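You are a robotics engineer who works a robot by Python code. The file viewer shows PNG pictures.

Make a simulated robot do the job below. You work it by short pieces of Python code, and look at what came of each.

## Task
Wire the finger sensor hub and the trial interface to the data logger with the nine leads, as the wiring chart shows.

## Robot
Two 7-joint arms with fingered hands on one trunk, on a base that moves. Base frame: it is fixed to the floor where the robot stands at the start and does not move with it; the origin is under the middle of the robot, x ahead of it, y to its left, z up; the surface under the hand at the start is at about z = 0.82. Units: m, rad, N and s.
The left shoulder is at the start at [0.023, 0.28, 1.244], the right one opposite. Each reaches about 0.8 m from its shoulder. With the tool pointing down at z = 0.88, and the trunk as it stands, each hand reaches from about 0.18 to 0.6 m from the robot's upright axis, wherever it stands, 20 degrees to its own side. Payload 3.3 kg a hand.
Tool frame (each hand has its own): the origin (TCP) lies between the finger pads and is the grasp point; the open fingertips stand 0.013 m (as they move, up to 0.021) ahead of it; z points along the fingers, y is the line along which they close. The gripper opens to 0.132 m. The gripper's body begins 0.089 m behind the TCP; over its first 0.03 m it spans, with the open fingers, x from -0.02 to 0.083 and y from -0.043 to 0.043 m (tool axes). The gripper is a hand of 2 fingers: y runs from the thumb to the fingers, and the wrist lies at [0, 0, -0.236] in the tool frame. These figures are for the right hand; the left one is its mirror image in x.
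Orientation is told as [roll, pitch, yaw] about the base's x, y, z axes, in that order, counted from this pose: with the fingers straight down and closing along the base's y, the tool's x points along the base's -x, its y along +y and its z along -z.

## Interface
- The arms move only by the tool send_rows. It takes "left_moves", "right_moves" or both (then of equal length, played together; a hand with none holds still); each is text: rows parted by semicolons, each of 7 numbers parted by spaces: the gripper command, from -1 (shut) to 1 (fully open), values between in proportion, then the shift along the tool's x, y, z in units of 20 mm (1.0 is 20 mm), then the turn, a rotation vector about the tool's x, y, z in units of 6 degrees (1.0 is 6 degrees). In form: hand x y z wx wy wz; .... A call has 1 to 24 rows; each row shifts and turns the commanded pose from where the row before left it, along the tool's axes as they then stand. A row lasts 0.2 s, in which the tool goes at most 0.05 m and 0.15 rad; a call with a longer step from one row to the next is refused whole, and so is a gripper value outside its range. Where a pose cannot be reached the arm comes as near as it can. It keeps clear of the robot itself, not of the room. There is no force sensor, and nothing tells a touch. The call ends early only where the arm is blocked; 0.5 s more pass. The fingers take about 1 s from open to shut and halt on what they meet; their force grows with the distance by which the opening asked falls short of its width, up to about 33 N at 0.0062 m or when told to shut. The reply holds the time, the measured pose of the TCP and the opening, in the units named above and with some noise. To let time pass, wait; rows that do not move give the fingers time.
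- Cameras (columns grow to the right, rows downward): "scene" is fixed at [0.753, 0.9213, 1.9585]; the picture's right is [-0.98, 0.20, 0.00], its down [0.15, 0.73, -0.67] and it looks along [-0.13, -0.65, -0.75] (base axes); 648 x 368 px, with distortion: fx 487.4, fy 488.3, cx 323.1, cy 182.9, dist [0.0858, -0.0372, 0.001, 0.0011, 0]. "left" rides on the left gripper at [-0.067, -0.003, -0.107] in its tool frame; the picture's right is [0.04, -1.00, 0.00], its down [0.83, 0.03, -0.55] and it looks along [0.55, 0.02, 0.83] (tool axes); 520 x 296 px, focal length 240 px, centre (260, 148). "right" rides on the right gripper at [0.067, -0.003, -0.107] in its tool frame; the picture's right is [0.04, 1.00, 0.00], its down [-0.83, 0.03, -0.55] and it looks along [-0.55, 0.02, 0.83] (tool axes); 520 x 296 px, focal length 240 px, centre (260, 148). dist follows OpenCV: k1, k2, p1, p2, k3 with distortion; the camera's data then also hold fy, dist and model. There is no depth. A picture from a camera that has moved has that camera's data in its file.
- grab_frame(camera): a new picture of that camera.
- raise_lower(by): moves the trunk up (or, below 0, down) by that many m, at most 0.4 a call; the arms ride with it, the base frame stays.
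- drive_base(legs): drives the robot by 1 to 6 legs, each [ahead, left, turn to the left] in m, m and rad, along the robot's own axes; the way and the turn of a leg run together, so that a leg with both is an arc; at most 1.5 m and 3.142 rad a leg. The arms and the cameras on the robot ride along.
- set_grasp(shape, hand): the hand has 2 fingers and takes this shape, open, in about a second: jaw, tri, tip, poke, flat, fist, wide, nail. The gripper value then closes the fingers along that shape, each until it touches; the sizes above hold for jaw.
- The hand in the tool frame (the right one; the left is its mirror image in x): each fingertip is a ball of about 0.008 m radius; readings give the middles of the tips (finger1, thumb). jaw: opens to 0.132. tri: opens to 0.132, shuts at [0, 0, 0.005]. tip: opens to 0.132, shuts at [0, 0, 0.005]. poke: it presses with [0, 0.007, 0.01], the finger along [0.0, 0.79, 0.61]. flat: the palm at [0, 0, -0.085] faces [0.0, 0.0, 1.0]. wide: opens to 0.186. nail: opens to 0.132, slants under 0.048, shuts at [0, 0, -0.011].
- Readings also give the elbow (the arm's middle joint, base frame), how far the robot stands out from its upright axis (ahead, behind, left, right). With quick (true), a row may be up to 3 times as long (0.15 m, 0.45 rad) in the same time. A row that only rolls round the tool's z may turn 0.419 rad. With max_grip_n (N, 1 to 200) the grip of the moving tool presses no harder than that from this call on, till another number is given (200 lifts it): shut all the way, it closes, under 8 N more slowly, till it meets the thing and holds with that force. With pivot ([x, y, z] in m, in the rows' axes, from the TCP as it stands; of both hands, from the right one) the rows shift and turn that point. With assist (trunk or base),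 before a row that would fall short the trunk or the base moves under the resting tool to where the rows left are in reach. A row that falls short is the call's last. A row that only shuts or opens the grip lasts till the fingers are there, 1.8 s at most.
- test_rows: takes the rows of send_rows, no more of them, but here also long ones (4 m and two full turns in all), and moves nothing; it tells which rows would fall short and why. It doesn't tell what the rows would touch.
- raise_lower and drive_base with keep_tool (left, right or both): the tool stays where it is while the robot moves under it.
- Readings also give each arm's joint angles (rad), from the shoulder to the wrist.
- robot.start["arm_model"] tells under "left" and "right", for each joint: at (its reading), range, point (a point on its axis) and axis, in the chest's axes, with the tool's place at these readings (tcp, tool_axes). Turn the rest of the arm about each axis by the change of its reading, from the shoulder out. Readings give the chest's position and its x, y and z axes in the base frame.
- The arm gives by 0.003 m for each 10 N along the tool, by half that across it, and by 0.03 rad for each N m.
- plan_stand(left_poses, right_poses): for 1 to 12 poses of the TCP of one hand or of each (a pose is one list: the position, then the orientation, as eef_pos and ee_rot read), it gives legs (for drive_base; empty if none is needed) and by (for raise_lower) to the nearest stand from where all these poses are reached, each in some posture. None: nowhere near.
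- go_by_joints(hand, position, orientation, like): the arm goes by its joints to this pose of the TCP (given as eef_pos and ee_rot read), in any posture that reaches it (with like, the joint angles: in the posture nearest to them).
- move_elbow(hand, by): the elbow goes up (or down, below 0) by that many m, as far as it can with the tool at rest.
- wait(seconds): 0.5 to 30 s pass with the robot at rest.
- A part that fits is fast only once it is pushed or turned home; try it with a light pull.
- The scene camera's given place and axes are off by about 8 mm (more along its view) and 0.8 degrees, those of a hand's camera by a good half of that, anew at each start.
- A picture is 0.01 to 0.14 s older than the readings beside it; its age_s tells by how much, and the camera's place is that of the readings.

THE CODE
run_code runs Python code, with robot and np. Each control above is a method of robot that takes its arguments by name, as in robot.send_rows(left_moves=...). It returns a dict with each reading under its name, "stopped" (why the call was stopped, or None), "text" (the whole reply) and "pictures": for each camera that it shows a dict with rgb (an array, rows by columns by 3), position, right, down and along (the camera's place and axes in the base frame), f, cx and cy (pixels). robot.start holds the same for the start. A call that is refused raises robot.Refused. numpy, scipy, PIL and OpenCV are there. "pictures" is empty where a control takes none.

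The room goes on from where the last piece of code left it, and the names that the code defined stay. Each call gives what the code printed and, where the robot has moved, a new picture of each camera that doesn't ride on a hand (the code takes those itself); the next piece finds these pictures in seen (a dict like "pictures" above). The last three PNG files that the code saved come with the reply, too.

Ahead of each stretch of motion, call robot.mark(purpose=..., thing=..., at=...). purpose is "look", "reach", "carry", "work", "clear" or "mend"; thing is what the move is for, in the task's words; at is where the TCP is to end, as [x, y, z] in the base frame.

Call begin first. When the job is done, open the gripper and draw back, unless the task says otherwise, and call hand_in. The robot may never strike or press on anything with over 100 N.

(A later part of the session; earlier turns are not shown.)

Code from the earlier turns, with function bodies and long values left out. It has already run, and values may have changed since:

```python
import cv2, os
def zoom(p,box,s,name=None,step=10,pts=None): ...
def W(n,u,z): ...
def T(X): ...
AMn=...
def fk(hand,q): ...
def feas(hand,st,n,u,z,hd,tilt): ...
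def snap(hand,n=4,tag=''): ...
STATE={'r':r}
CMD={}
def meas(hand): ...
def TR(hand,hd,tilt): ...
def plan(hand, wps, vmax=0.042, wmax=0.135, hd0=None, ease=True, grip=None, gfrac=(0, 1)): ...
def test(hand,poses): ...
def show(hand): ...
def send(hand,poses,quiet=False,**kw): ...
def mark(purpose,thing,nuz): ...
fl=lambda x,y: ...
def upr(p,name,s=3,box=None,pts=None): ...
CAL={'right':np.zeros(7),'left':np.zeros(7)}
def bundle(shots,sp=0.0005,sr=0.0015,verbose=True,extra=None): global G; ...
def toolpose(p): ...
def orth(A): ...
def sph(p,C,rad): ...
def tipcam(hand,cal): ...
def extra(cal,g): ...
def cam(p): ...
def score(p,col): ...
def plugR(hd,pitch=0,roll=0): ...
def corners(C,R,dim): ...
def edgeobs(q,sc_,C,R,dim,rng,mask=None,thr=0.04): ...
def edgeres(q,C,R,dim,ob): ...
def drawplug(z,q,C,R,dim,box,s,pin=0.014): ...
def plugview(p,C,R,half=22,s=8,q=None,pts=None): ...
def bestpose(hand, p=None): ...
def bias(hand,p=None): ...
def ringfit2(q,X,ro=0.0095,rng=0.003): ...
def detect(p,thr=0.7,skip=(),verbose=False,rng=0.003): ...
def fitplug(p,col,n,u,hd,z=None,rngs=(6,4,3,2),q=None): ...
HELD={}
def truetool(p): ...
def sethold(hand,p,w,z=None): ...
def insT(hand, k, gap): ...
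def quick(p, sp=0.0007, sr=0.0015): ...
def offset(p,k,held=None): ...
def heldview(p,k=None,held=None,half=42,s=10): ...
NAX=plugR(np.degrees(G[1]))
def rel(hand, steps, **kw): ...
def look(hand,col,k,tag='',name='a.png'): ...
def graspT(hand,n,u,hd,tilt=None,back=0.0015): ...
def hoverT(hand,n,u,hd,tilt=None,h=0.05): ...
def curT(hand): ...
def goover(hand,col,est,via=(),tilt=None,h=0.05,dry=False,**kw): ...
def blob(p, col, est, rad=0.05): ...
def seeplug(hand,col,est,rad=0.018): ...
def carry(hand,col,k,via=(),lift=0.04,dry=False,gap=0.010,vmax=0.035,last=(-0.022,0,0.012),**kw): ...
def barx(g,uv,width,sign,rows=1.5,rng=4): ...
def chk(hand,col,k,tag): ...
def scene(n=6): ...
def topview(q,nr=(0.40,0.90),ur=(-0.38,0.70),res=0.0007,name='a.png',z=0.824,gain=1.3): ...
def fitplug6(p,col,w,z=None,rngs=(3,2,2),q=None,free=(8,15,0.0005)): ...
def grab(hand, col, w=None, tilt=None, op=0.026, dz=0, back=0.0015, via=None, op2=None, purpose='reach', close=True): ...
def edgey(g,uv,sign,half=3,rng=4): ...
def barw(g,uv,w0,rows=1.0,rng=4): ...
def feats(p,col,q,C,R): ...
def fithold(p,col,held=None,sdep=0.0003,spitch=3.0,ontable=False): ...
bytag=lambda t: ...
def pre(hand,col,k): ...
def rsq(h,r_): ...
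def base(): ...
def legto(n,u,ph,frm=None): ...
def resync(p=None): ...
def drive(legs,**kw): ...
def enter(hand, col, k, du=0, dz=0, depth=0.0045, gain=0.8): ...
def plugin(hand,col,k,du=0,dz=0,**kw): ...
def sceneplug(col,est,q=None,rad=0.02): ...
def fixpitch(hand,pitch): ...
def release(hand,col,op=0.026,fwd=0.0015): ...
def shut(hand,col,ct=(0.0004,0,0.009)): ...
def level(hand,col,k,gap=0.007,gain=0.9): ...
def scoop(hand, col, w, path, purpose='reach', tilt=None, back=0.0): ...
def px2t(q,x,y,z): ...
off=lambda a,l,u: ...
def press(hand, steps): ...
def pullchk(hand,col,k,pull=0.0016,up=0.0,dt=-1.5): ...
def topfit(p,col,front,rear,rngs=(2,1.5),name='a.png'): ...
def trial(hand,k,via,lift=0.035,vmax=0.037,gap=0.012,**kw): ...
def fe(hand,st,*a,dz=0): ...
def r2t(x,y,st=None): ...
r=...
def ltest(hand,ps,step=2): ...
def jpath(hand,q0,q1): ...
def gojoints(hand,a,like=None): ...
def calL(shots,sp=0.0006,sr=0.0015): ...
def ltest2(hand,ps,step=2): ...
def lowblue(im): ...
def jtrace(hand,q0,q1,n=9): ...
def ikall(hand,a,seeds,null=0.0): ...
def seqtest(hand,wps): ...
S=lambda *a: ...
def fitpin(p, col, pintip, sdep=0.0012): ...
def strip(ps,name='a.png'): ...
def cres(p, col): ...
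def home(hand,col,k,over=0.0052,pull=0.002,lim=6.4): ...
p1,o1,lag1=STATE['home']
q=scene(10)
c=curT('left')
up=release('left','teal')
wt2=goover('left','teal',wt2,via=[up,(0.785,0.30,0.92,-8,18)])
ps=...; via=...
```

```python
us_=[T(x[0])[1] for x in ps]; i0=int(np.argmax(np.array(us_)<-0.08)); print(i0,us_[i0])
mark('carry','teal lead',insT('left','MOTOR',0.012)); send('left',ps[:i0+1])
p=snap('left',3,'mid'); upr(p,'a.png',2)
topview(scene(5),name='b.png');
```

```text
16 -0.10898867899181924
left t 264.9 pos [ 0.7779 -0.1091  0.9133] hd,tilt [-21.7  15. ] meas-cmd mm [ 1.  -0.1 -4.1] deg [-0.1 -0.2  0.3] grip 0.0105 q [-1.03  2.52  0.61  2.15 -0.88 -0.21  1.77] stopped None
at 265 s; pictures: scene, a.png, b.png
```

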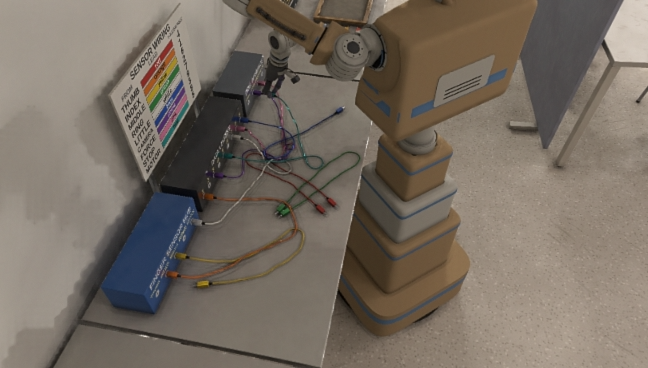

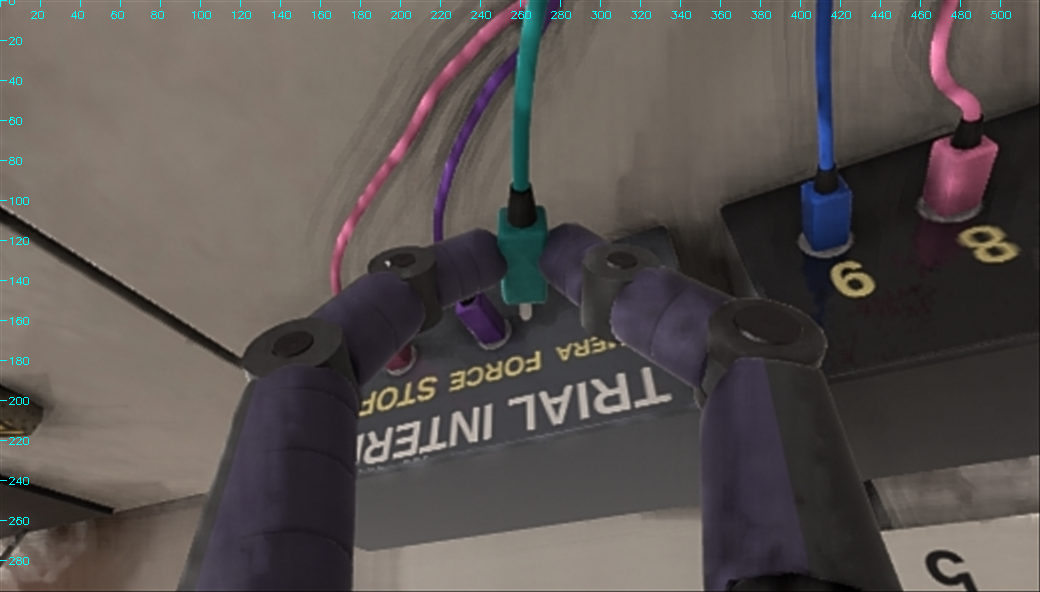

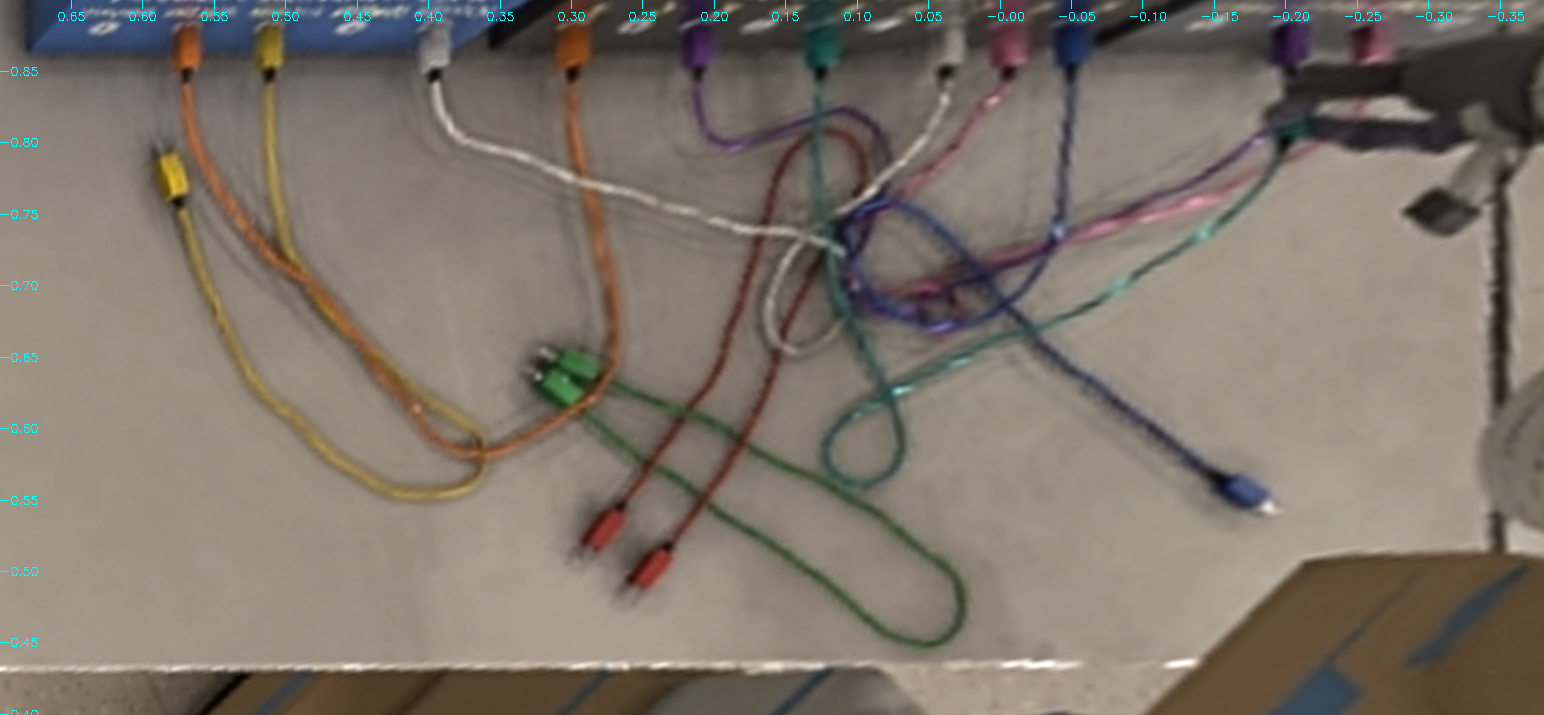

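```python
tg=insT('left','MOTOR',0.012); ps=plan('left',[(0.785,-0.22,0.90,-8,18),tg+[-0.022,0,0.012,0,0],tg]); print(test('left',ps)[:220])
q0=np.array(STATE['r']['left_joint angles']); print(q0)
for a_ in [(0.76,-0.17,0.96,-15,15),(0.78,-0.21,0.95,-10,15)]:
    m,qq=feas('left',(*base(),0),*a_); sol=ikall('left',a_,[q0+(qq-q0)*t for t in (0.6,0.8,1)]); print(a_,[ (s.round(2),np.abs(s-q0).max().round(2)) for s in sol]); jtrace('left',q0,qq,9)
```

```text
left hand would fall short: row 2, 3, 4, 5, 6 (row 2: joint 1, 2 at its end (1 is at the shoulder); short by 0.027 m and 0.052 rad; another posture of the arm reaches the last pose; with assist the robot looks for a plac
[-1.026  2.515  0.611  2.147 -0.881 -0.209  1.773]
(0.76, -0.17, 0.96, -15, 15) [(array([ 1.8 ,  0.61, -1.82,  1.95, -1.47, -0.13,  1.89]), np.float64(2.83)), (array([ 1.8 ,  0.61, -1.82,  1.95, -1.47, -0.13,  1.89]), np.float64(2.83)), (array([ 2.03,  0.52, -2.17,  1.98, -1.18, -0.04,  1.95]), np.float64(3.05))]
0.0 [ 0.774 -0.108  0.917] [-22.  15.] elbow [0.76 0.06 1.35]
0.12 [ 0.877 -0.003  0.97 ] [ 1. 22.] elbow [0.75 0.16 1.38]
0.25 [0.89  0.076 0.966] [20. 18.] elbow [0.73 0.25 1.35]
0.38 [0.852 0.08  0.917] [32.  6.] elbow [0.72 0.29 1.29]
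0.5 [0.792 0.011 0.874] [35. -9.] elbow [0.73 0.28 1.22]
0.62 [ 0.728 -0.08   0.865] [ 27. -18.] elbow [0.75 0.23 1.18]
0.75 [ 0.682 -0.145  0.878] [ 12. -17.] elbow [0.78 0.15 1.19]
0.88 [ 0.685 -0.171  0.9  ] [-5. -5.] elbow [0.78 0.07 1.25]
1.0 [ 0.757 -0.168  0.952] [-15.  14.] elbow [0.75 0.01 1.34]
(0.78, -0.21, 0.95, -10, 15) [(array([ 1.74,  0.49, -1.79,  1.66, -1.47, -0.14,  1.81]), np.float64(2.76)), (array([ 1.74,  0.49, -1.79,  1.66, -1.47, -0.14,  1.81]), np.float64(2.76)), (array([ 1.95,  0.41, -2.16,  1.72, -1.18,  0.02,  1.9 ]), np.float64(2.97))]
0.0 [ 0.774 -0.108  0.917] [-22.  15.] elbow [0.76 0.06 1.35]
0.12 [ 0.884 -0.001  0.968] [ 3. 22.] elbow [0.75 0.16 1.37]
0.25 [0.901 0.084 0.959] [23. 18.] elbow [0.73 0.25 1.35]
0.38 [0.864 0.09  0.902] [36.  4.] elbow [0.72 0.29 1.28]
0.5 [0.804 0.019 0.85 ] [ 40. -11.] elbow [0.73 0.28 1.2 ]
0.62 [ 0.74  -0.081  0.835] [ 32. -20.] elbow [0.76 0.21 1.16]
0.75 [ 0.695 -0.156  0.849] [ 16. -19.] elbow [0.78 0.13 1.17]
0.88 [ 0.701 -0.194  0.876] [-0. -7.] elbow [0.78 0.04 1.23]
1.0 [ 0.777 -0.208  0.941] [-10.  14.] elbow [ 0.74 -0.02  1.32]
at 265 s; pictures: scene
```

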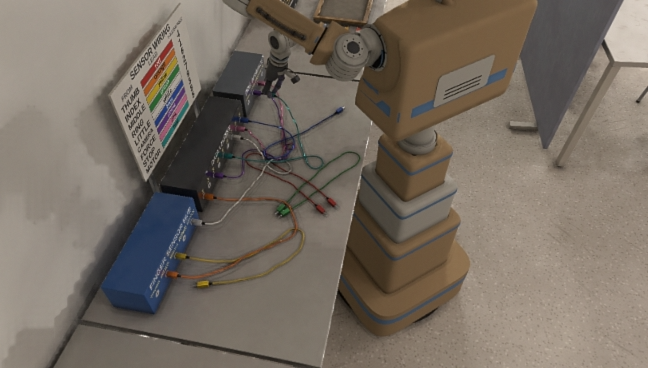

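```python
def selfmotion(hand,a,q0,dz=0,steps=120):
    r=STATE['r']; Cp=np.array(r['chest position'])+[0,0,dz]; A=np.array(r['chest axes']); X=A@(W(*a[:3])-Cp); R=A@TR(hand,a[3],a[4]); m=AMn[hand]; lo,hi=m['rg'].T
    def fix(q):
        for k in range(30):
            x,r_,p,ax=fk(hand,q); e=np.r_[X-x,0.25*cv2.Rodrigues(R@r_.T)[0].ravel()]; J=np.vstack([np.cross(ax,x-p).T,0.25*ax.T])
            if np.linalg.norm(e)<1e-4: break
            dq=J.T@np.linalg.solve(J@J.T+1e-5*np.eye(6),e); q=q+dq*min(1,0.2/max(np.abs(dq).max(),1e-9))
        return q,J,p
    q,J,p=fix(np.array(q0,float)); d=None; out=[]
    for i in range(steps):
        nv_=np.linalg.svd(J)[2][-1]; nv_*=np.sign(-nv_[2]) if d is None else np.sign(nv_@d); d=nv_
        q,J,p=fix(q+0.06*d); mg=np.min(np.r_[q-lo,hi-q]); out.append((q.copy(),mg,(Cp+A.T@p[3])[2]))
        if mg<0.02 and i>8: break
    return out
for u_ in (0.0,0.06,0.12,0.18,0.24):
    for n_,z_,tl_ in ((0.80,0.91,15),(0.81,0.91,3)):
        o=selfmotion('left',(n_,u_,z_,-15,tl_),[-0.7,2.2,0.4,2.0,-0.8,-0.2,1.4]); print(u_,n_,tl_,len(o),'start',o[0][0][:3].round(2),round(o[0][2],2),'end',o[-1][0].round(2),'elbow z',round(o[-1][2],2))
```

```text
0.0 0.8 15 13 start [-0.81  2.2   0.29] 1.34 end [-0.76  2.57 -0.09  2.28 -0.35 -0.29  1.65] elbow z 1.4
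0.0 0.81 3 14 start [-0.82  2.21  0.31] 1.35 end [-0.77  2.57 -0.11  2.06 -0.31  0.13  1.57] elbow z 1.4
0.06 0.8 15 22 start [-0.47  1.89  0.04] 1.31 end [-0.69  2.56 -0.43  2.34 -0.07 -0.34  1.43] elbow z 1.41
0.06 0.81 3 20 start [-0.59  1.99  0.13] 1.33 end [-0.69  2.55 -0.38  2.12 -0.14  0.09  1.43] elbow z 1.41
0.12 0.8 15 41 start [ 0.19  1.93 -0.75] 1.33 end [ 2.04  1.82 -2.1   2.33 -1.45 -0.37  1.07] elbow z 1.21
0.12 0.81 3 39 start [ 0.1   1.78 -0.43] 1.29 end [ 1.79  1.64 -1.88  2.07 -1.45 -0.11  0.98] elbow z 1.24
0.18 0.8 15 35 start [ 0.35  2.09 -1.15] 1.36 end [ 1.96  2.06 -1.93  2.27 -1.47 -0.33  0.76] elbow z 1.19
0.18 0.81 3 31 start [ 0.27  1.98 -0.87] 1.34 end [ 1.67  1.82 -1.75  2.03 -1.45 -0.1   0.76] elbow z 1.24
0.24 0.8 15 33 start [ 0.44  2.18 -1.43] 1.38 end [ 1.92  2.24 -1.81  2.15 -1.46 -0.28  0.45] elbow z 1.19
0.24 0.81 3 29 start [ 0.35  2.08 -1.14] 1.36 end [ 1.66  1.98 -1.73  1.93 -1.45 -0.08  0.5 ] elbow z 1.23
at 265 s; pictures: none, as the robot has not moved
```

```python
tgt=(0.805,0.15,0.915,-18,8)
ps=plan('left',[(0.80,0.0,0.915,-20,10),tgt],vmax=0.042); t=test('left',ps); assert t.startswith('every'),t
mark('mend','teal lead',tgt); send('left',ps); ez=STATE['r']['left_elbow'][2]; print(ez)
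r=robot.move_elbow(hand='left',by=round(1.235-ez,3)); STATE['r']=r; print(r['text'][:200]); show('left'); print(r['left_elbow'])
via=[(0.808,0.02,0.905,-15,6),(0.80,-0.12,0.905,-12,12),(0.795,-0.22,0.895,-6,17)]
carry('left','teal','MOTOR',via=via,lift=0,gap=0.012,dry=True)
```

```text
Traceback (most recent call last):
  File "code158", line 3, in <module>
    ps=plan('left',[(0.80,0.0,0.915,-20,10),tgt],vmax=0.042); t=test('left',ps); assert t.startswith('every'),t
                                                                                        ~~~~~~~~~~~~^^^^^^^^^
AssertionError: left hand would fall short: row 7, 8 (row 7: joint 1, 5 at its end (1 is at the shoulder); short by 0.013 m and 0.0 rad; another posture of the arm reaches the last pose; with assist the robot looks for a place from which the rows are in reach)
left fingertips at the last pose, as now bent (base frame): [[0.794, -0.177, 0.909], [0.809, -0.16, 0.909]]
at 265 s; pictures: scene
```

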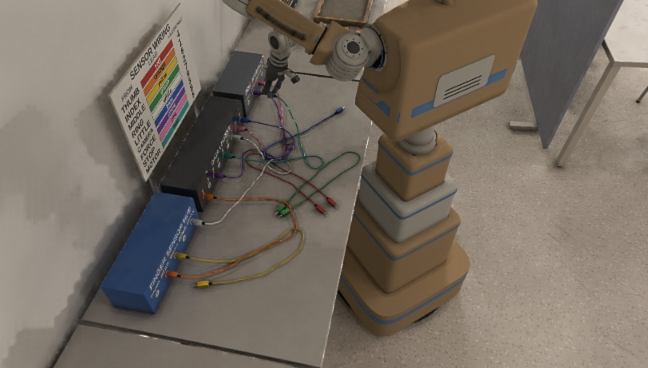

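```python
for tgt in [(0.78,0.16,0.92,-15,12),(0.79,0.15,0.915,-15,15),(0.77,0.17,0.93,-15,12),(0.80,0.15,0.91,-10,18),(0.81,0.15,0.90,-5,18)]:
    for mid in [(0.79,0.0,0.915,-15,14),(0.81,0.0,0.90,-10,12)]:
        ps=plan('left',[mid,tgt],vmax=0.035); t=test('left',ps); print(tgt,mid,t[:120].split('\n')[0])
```

```text
(0.78, 0.16, 0.92, -15, 12) (0.79, 0.0, 0.915, -15, 14) left hand would fall short: row 7, 8, 9 (row 7: joint 1, 5 at its end (1 is at the shoulder); short by 0.007 m and 0.0 r
(0.78, 0.16, 0.92, -15, 12) (0.81, 0.0, 0.9, -10, 12) left hand would fall short: row 9, 10 (row 9: joint 1, 5 at its end (1 is at the shoulder); short by 0.029 m and 0.035 r
(0.79, 0.15, 0.915, -15, 15) (0.79, 0.0, 0.915, -15, 14) left hand would fall short: row 8 (row 8: joint 1, 5 at its end (1 is at the shoulder); short by 0.018 m and 0.0 rad; an
(0.79, 0.15, 0.915, -15, 15) (0.81, 0.0, 0.9, -10, 12) every row is in reach
(0.77, 0.17, 0.93, -15, 12) (0.79, 0.0, 0.915, -15, 14) every row is in reach
(0.77, 0.17, 0.93, -15, 12) (0.81, 0.0, 0.9, -10, 12) left hand would fall short: row 8, 9, 10 (row 8: joint 1, 5 at its end (1 is at the shoulder); short by 0.018 m and 0.01
(0.8, 0.15, 0.91, -10, 18) (0.79, 0.0, 0.915, -15, 14) every row is in reach
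(0.8, 0.15, 0.91, -10, 18) (0.81, 0.0, 0.9, -10, 12) every row is in reach
(0.81, 0.15, 0.9, -5, 18) (0.79, 0.0, 0.915, -15, 14) every row is in reach
(0.81, 0.15, 0.9, -5, 18) (0.81, 0.0, 0.9, -10, 12) every row is in reach
at 265 s; pictures: scene
```

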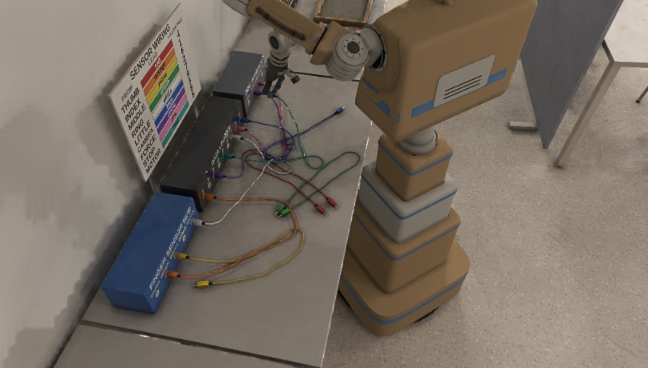

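```python
tgt=(0.795,0.15,0.912,-14,18)
ps=plan('left',[(0.785,0.0,0.918,-18,16),tgt],vmax=0.038); t=test('left',ps); assert t.startswith('every'),t
mark('mend','teal lead',tgt); send('left',ps); ez=STATE['r']['left_elbow'][2]; print(ez)
o=selfmotion('left',tgt,STATE['r']['left_joint angles']); print([(x[0][:5].round(1).tolist(),round(x[2],2)) for x in o[::6]])
```

```text
left t 267.7 pos [0.794  0.15   0.9119] hd,tilt [-13.8  17.9] meas-cmd mm [-1.  -0.  -0.1] deg [-0.1  0.2  0.2] grip 0.0106 q [ 0.24  2.06 -1.02  2.4  -0.53 -0.42  0.98] stopped None
1.3604
[([0.3, 2.0, -1.0, 2.4, -0.6], np.float64(1.35)), ([0.6, 2.0, -1.2, 2.4, -0.7], np.float64(1.33)), ([0.8, 1.9, -1.3, 2.4, -0.9], np.float64(1.3)), ([1.1, 1.9, -1.5, 2.4, -1.0], np.float64(1.28)), ([1.4, 1.9, -1.7, 2.4, -1.2], np.float64(1.26)), ([1.7, 1.9, -1.9, 2.4, -1.3], np.float64(1.23)), ([2.0, 2.0, -2.0, 2.4, -1.4], np.float64(1.2))]
at 268 s; pictures: scene
```

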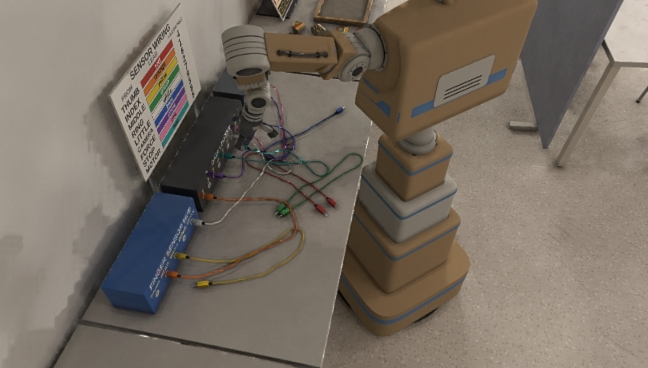

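```python
r=robot.move_elbow(hand='left',by=-0.12); STATE['r']=r; print(r['stopped']); show('left'); print(T(np.array(r['left_elbow'])))
CMD['left']=(meas('left')[0],CMD['left'][1]) if np.linalg.norm(meas('left')[0]-CMD['left'][0])>0.004 else CMD['left']
via=[(0.808,0.02,0.902,-13,10),(0.803,-0.12,0.902,-11,13),(0.797,-0.22,0.895,-6,17)]
carry('left','teal','MOTOR',via=via,lift=0,gap=0.012,dry=True)
```

```text
None
left t 269.7 pos [0.7928 0.1499 0.9114] hd,tilt [-13.9  17.9] meas-cmd mm [-2.2 -0.1 -0.6] deg [-0.2  0.2  0.1] grip 0.0106 q [ 1.56  1.94 -1.76  2.41 -1.24 -0.42  0.98] stopped None
[0.649  0.3628 1.2385]
14 every row is in reach
left fingertips at the last pose, as now bent (base frame): [[0.657, -0.577, 0.864], [0.666, -0.556, 0.864]]
at 270 s; pictures: scene
```

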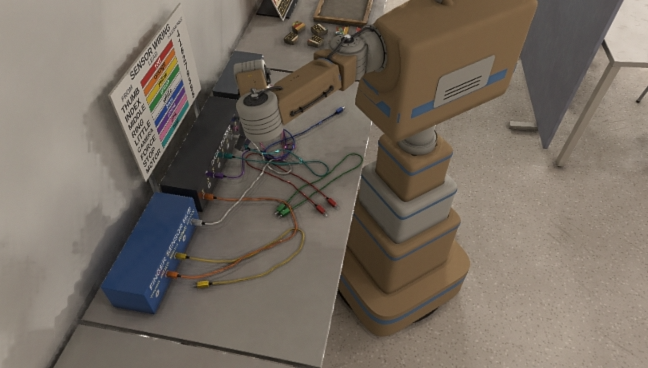

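```python
carry('left','teal','MOTOR',via=via,lift=0,gap=0.013)
topview(scene(4),name='b.png');
```

```text
left t 272.9 pos [ 0.8232 -0.2727  0.8682] hd,tilt [ 0.  19.5] meas-cmd mm [-1.7 -2.3 -0.3] deg [ 0.1 -0.3  0. ] grip 0.0107 q [ 1.58  0.18 -2.    1.04 -1.24 -0.13  1.72] stopped None
obs ['MOTOR'] res 0.02 slip [-0.9  1.  -0.  -0.4  3.2] tip mm [-12.1  -0.5   2.9] ang [-0.4  3.3] bias [ 0.5 -1.3 -1.4] dp [-0.5  0.  -0.7  0.   0.1 -0. ]
{'boot': [260.1, 16.0, 14.0], 'back': [259.9, 14.7, 24.2], 'front': [261.7, 7.4, 21.5], 'yf': [152.5, 9.2], 'yb': [114.5, 18.5]} [-0.2   0.21 -0.02 -0.04  0.03] [[0.0007, 0.0106, 0.0037], [-0.0005, -0.01, 0.0032]]
at 274 s; pictures: scene, a.png, b.png
```

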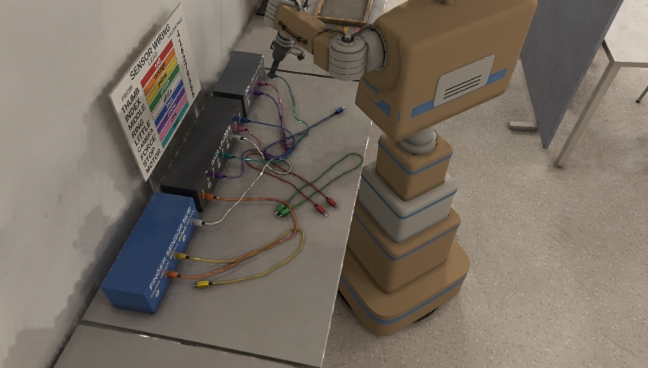

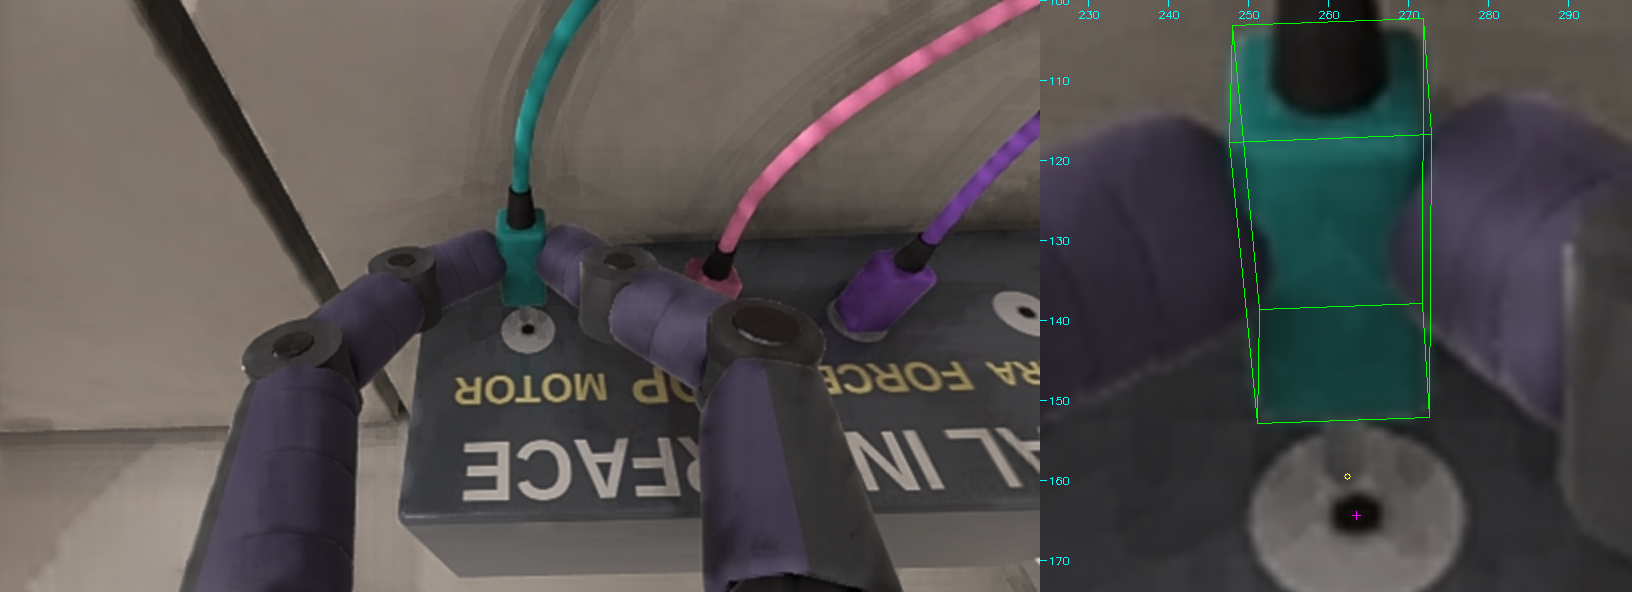

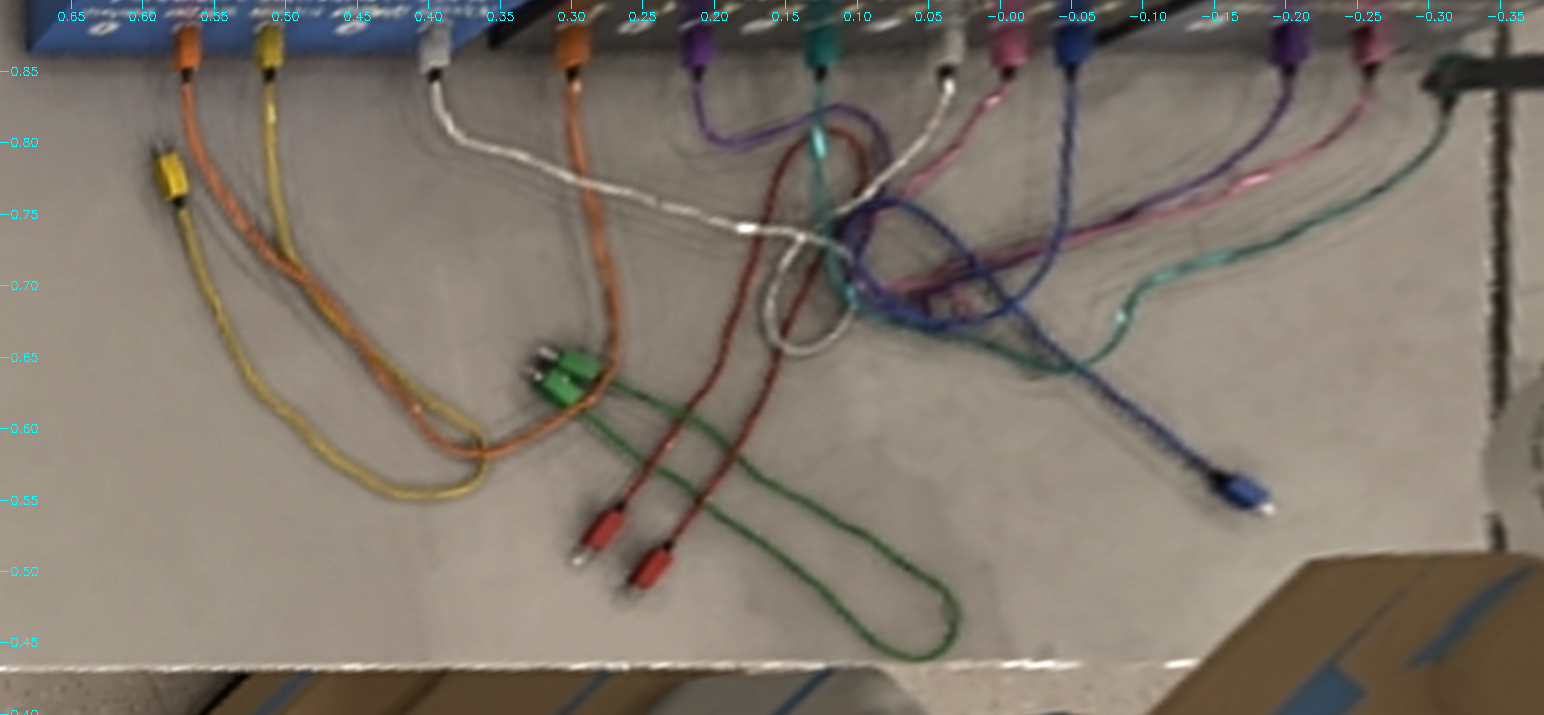

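```python
X,R=CMD['left']; print(test('left',[(X+NAX[:,0]*0.033,TR('left',0,17.5),0)])[:100])
print(plugin('left','teal','MOTOR',du=0.0,dz=0.0003,lim=7.3,pull=0.0024))
show('left')
```

```text
every row is in reach
left fingertips at the last pose, as now bent (base frame): [[0.687, -0.589, 0
enter obs [] tip mm [3.1 0.1 1.2] lag [-1.3 -0.   1.4] lag(read) [-3.6  1.7  1.2] grip 0.0107
slip at entry [-0.2 -0.  -0.   1.2  0.9]
home obs [] tip mm [11.7 -1.   1.3] lag [-6.6 -0.9  2. ] lag(read) [-8.5 -0.6  0.5] grip 0.0107
ring 6.7
pull obs [] tip mm [10.2 -0.6  1.2] lag [ 1.4 -0.6  1.4] lag(read) [0.2 1.1 1.6] grip 0.0106
ring after pull 7.0
False
left t 276.7 pos [ 0.8467 -0.2703  0.8665] hd,tilt [ 0.3 17.4] meas-cmd mm [ 0.7 -0.2  0.2] deg [ 0.1 -0.4 -0.1] grip 0.0106 q [ 1.57  0.17 -2.02  0.88 -1.2  -0.04  1.59] stopped None
at 277 s; pictures: scene, a.png
```

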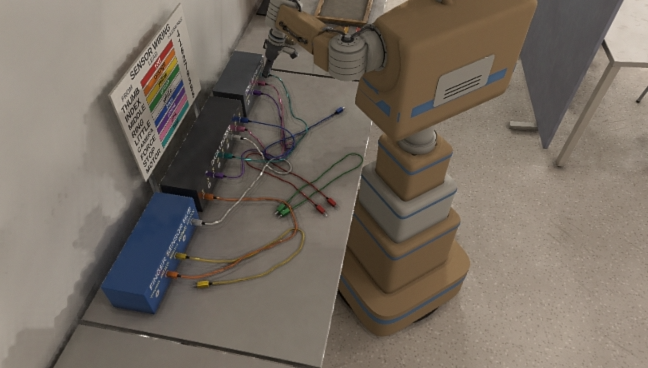

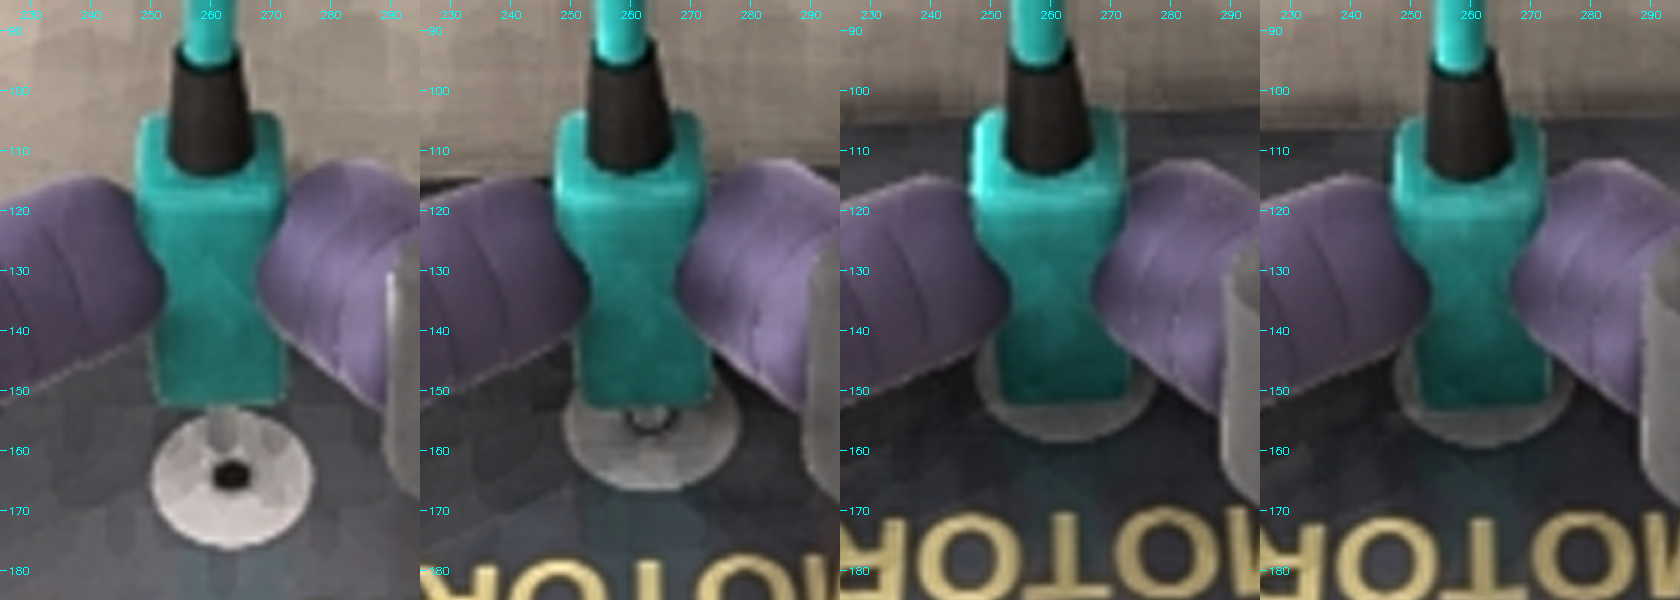

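```python
q=scene(8); wbl=sceneplug('blue',(0.557,-0.161,-112),q,0.015)
print(fe('left',tuple(base()),wbl[0],wbl[1],0.8354,wbl[2],18),fe('left',tuple(base()),*hoverT('left',*wbl)),fe('left',tuple(base()),*hoverT('left',*wbl,12)))
c=curT('left'); up=c+[-0.008,0,0.028,0,0]
ps=plan('left',[up,(0.71,-0.215,0.915,-50,16),hoverT('left',*wbl),graspT('left',*wbl)]); print(len(ps),test('left',ps))
```

```text
scene blue [   0.553   -0.162 -109.   ] [   0.5577   -0.1598 -114.9989] 0.2
 0.28 [ 1.33  0.59 -1.89  2.23 -0.99 -0.54  0.27]  0.11 [ 1.57  0.62 -1.96  2.4  -1.   -0.44  0.45]  0.16 [ 1.66  0.47 -2.02  2.35 -1.04 -0.34  0.59]
19 every row is in reach
left fingertips at the last pose, as now bent (base frame): [[0.448, -0.351, 0.83], [0.462, -0.366, 0.831]]
at 277 s; pictures: scene
```

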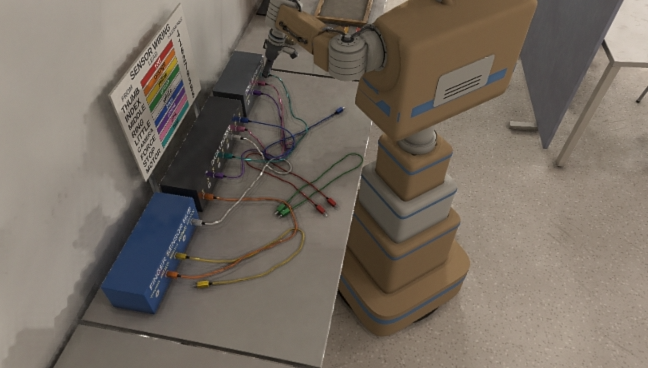

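```python
up=release('left','teal',fwd=0.001)
wbl=goover('left','blue',wbl,via=[up,(0.71,-0.215,0.915,-50,16)],h=0.045)
```

```text
left t 281.8 pos [ 0.5633 -0.1474  0.8784] hd,tilt [-114.7   17.9] meas-cmd mm [-0.1 -0.8 -2. ] deg [-0.  -0.2  0.3] grip 0.0284 q [ 1.59  0.6  -2.    2.41 -0.98 -0.47  0.46] stopped None
plug [   0.5555   -0.1669 -123.3854] n 59 rms 0.42 moved [-2.1 -7.1 -8.4] obs []
at 282 s; pictures: scene, a.png
```

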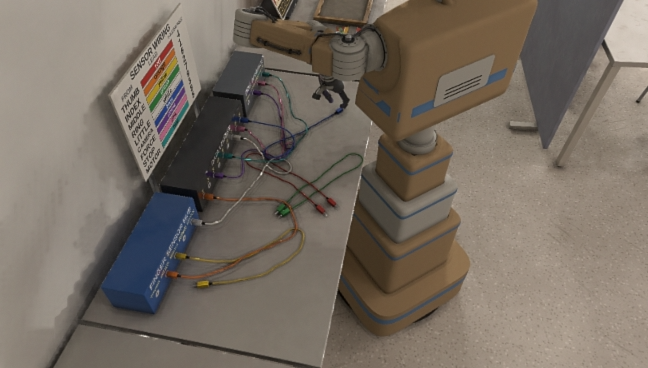

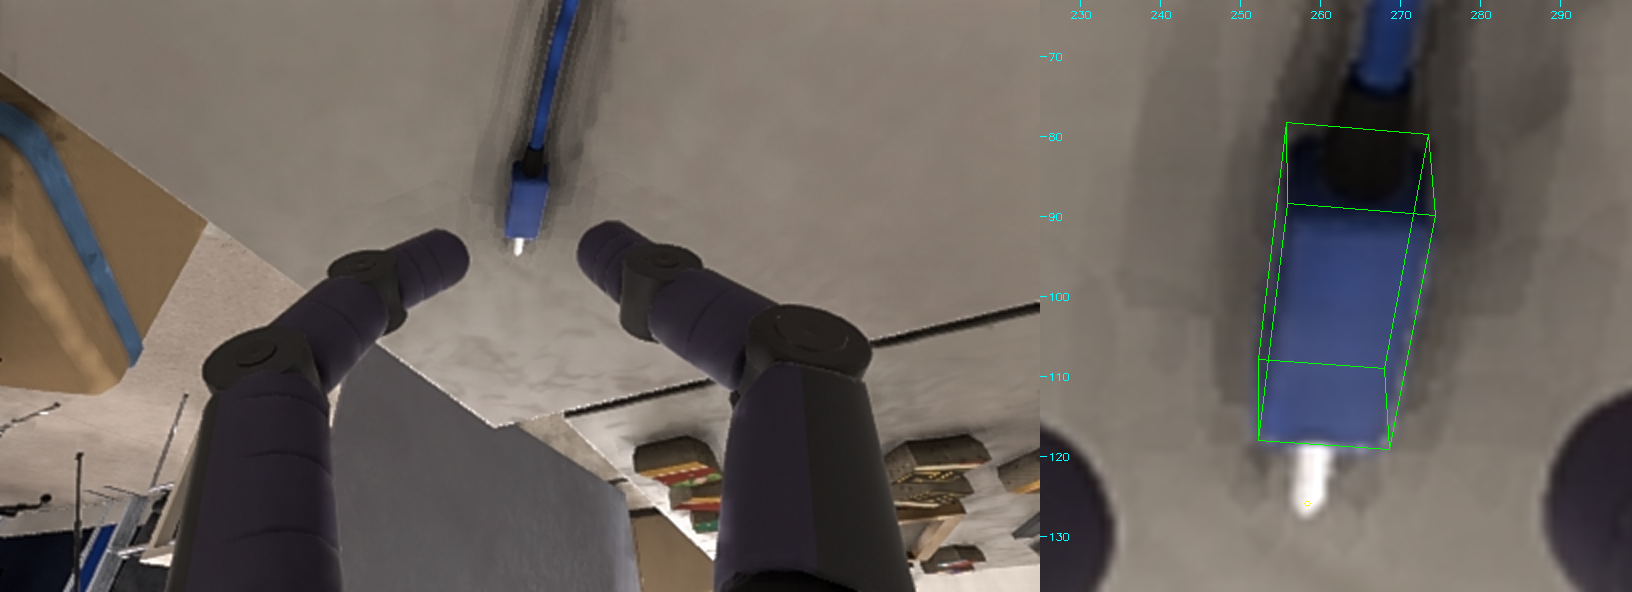

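```python
grab('left','blue',wbl+[-0.0003,-0.0004,0],op=0.026)
via=[(0.64,-0.16,0.90,-80,15),(0.74,-0.125,0.905,-25,15)]
carry('left','blue','CAMERA',via=via,lift=0.03,gap=0.012,dry=True)
```

```text
bias [-0.  -1.4 -2.1]
down: high by mm 0.5 [[-0.0002, 0.0217, 0.0044], [0.0001, -0.022, 0.005]]
held Ct [2.5 2.2 9.5] yaw 1.7 pitch 1.4 tool z 0.836 obs [] grip 0.0099 [[0.0003, 0.0135, 0.0048], [0.0001, -0.01, 0.0031]] {'boot': [257.4, 3.9, 13.7], 'back': [257.6, 5.7, 23.7], 'front': [258.3, 9.8, 20.5], 'yf': [151.1, 11.6], 'yb': [114.4, 19.3]} [ 0.05 -0.05  0.   -0.    0.  ]
20 every row is in reach
left fingertips at the last pose, as now bent (base frame): [[0.717, -0.422, 0.866], [0.725, -0.401, 0.867]]
at 284 s; pictures: scene, a.png
```

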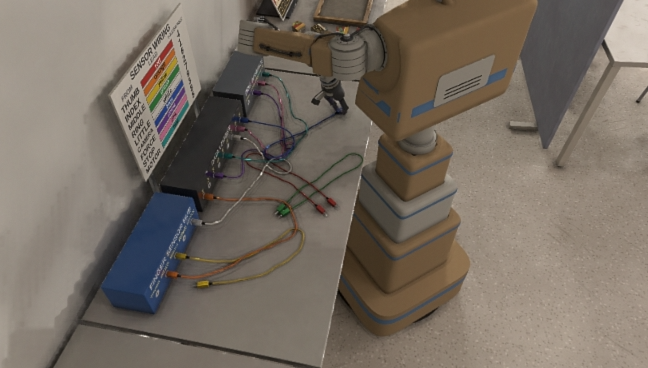

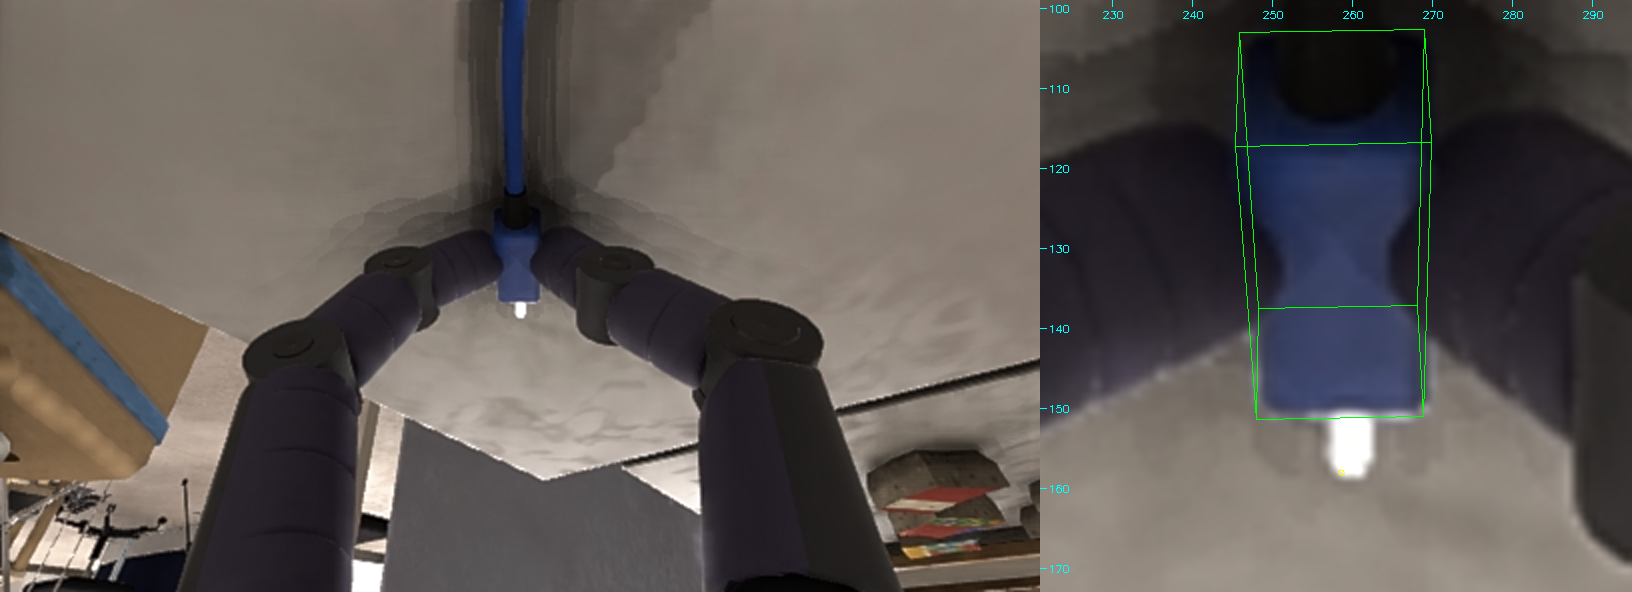

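```python
C_,R_=HELD['left']; d=C_-tipcam('left',CAL['left'])['position']; d/=np.linalg.norm(d); HELD['left']=(C_-d*0.0006,R_)
carry('left','blue','CAMERA',via=via,lift=0.03,gap=0.012)
p=STATE['pre'][0]; zoom(np.clip(p['rgb']*1.8,0,255).astype(np.uint8),(0,110,200,200),6,'c.png')
topview(scene(4),name='b.png');
```

```text
left t 289.5 pos [ 0.8241 -0.1061  0.8676] hd,tilt [ 1.6 16.5] meas-cmd mm [ 0.9 -2.6 -2.8] deg [-0.2 -0.1 -0.2] grip 0.0098 q [ 1.72  0.74 -2.13  1.84 -1.19 -0.3   1.94] stopped None
obs ['CAMERA'] res 0.04 slip [-0.  -0.1  0.  -0.5 -0.2] tip mm [-11.   -1.1  -0.2] ang [-0.8 -0.1] bias [ 1.  -2.1 -2.3] dp [-0.9 -0.1 -1.2  0.1  0.2 -0.1]
{'boot': [258.0, 11.2, 13.2], 'back': [257.5, 12.1, 24.0], 'front': [258.2, 8.9, 21.5], 'yf': [151.0, 9.0], 'yb': [114.2, 19.3]} [-0.29  0.31 -0.02  0.   -0.  ] [[0.0003, 0.0135, 0.0048], [0.0001, -0.01, 0.0031]]
at 290 s; pictures: scene, a.png, c.png, b.png
```

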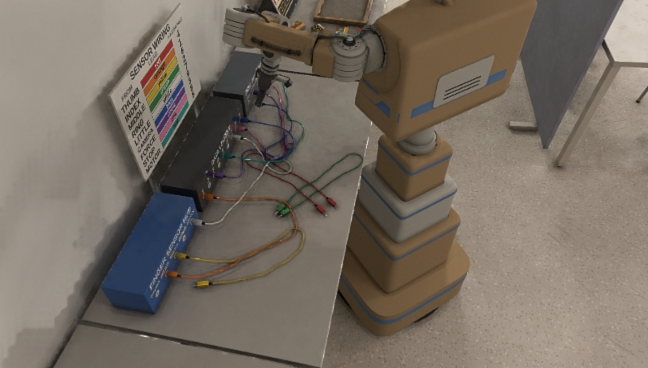

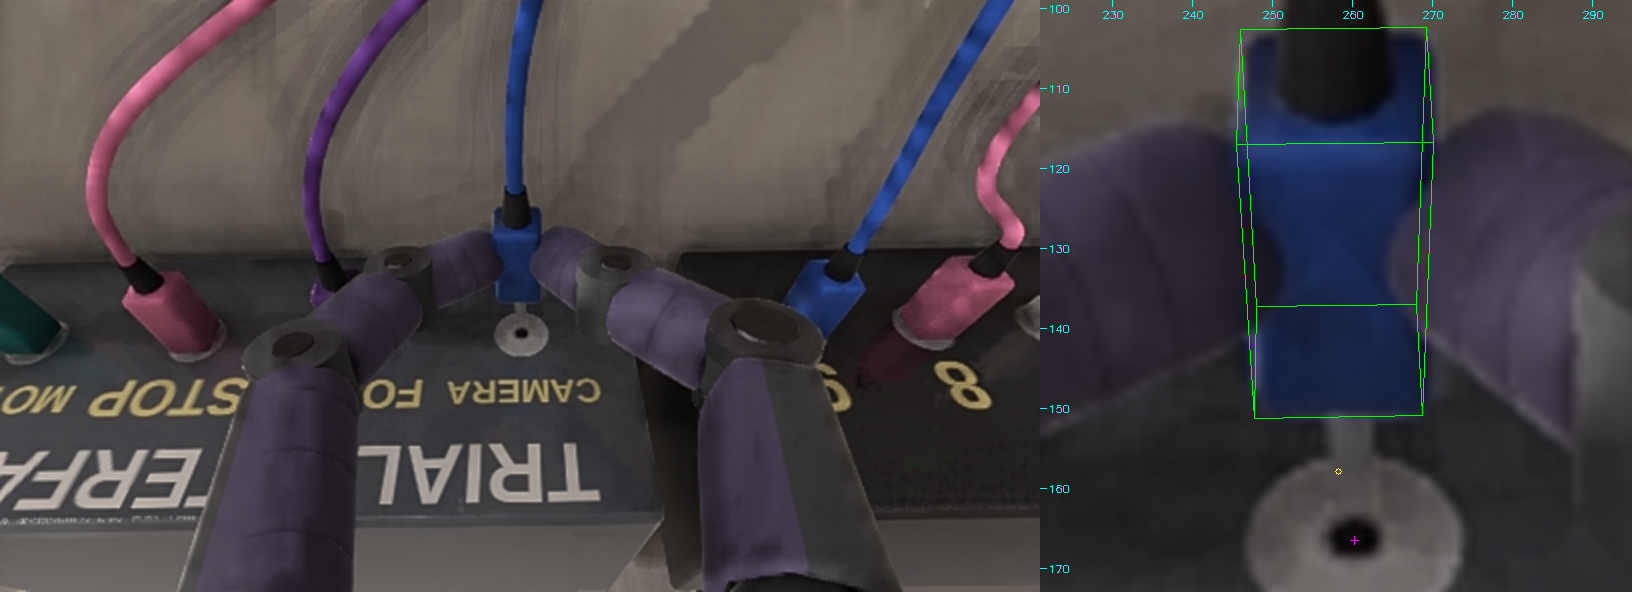

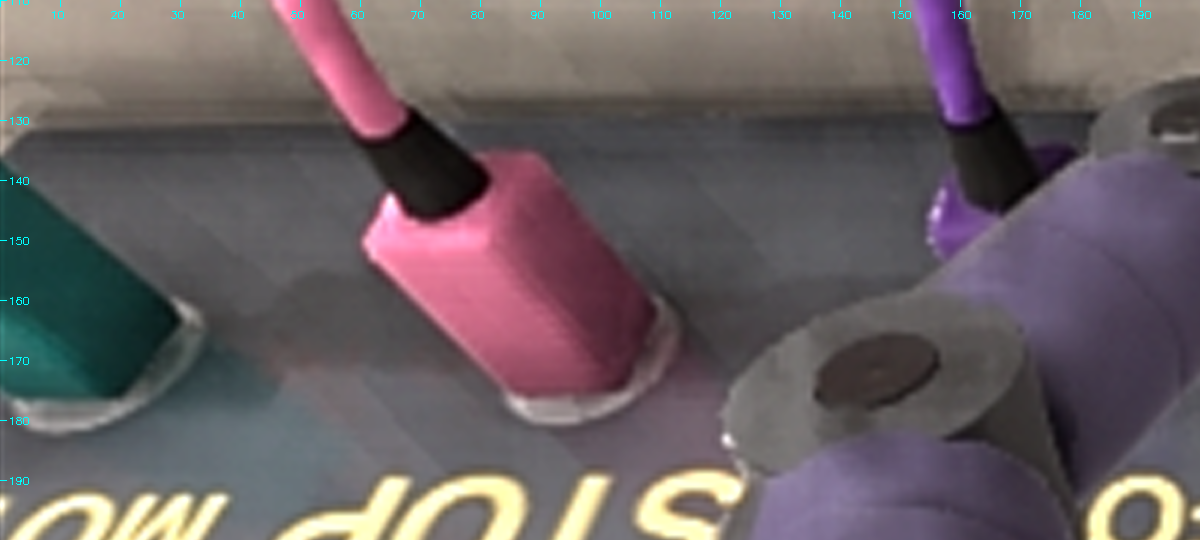

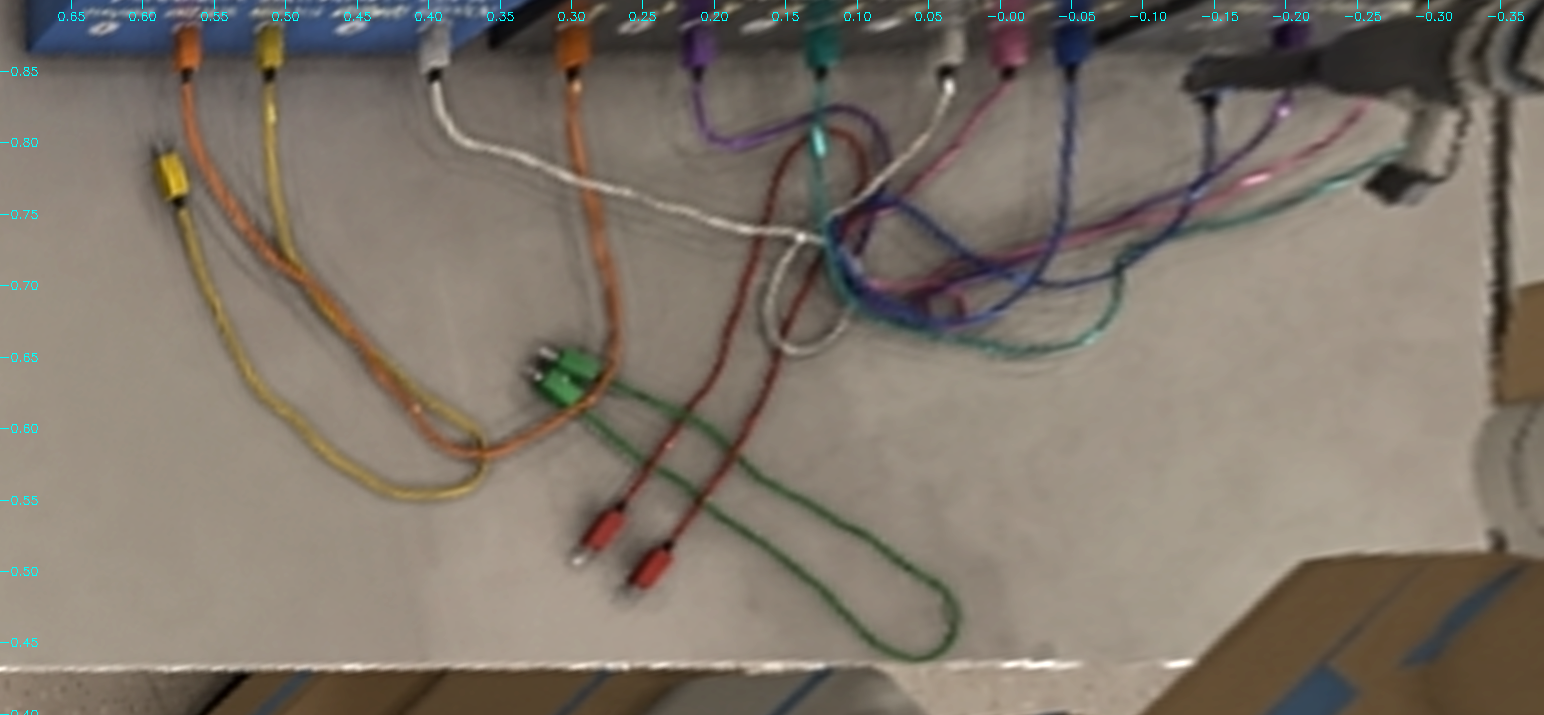

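```python
print(plugin('left','blue','CAMERA',du=-0.0006,dz=0.0003,lim=7.3,pull=0.0026))
show('left')
```

```text
enter obs [] tip mm [ 3.  -1.3  0.2] lag [-1.5 -0.7  0.5] lag(read) [-2.   0.1  1.1] grip 0.0098
slip at entry [-0.1 -0.3  0.   0.2 -1.4]
home obs [] tip mm [14.4 -1.2  1.4] lag [-3.9 -0.7  2.2] lag(read) [-6.2 -0.3  2.1] grip 0.0103
ring 5.8
pull obs [] tip mm [13.6 -1.   1.4] lag [ 2.3 -0.5  1.7] lag(read) [-0.8  1.3  1.7] grip 0.0101
ring after pull 5.5
True
left t 292.5 pos [ 0.8457 -0.104   0.8695] hd,tilt [ 2.3 16.9] meas-cmd mm [ 0.2 -0.8 -0.6] deg [-0.5 -0.1 -0.2] grip 0.0101 q [ 1.72  0.75 -2.12  1.77 -1.18 -0.28  1.86] stopped None
at 292 s; pictures: scene, a.png
```

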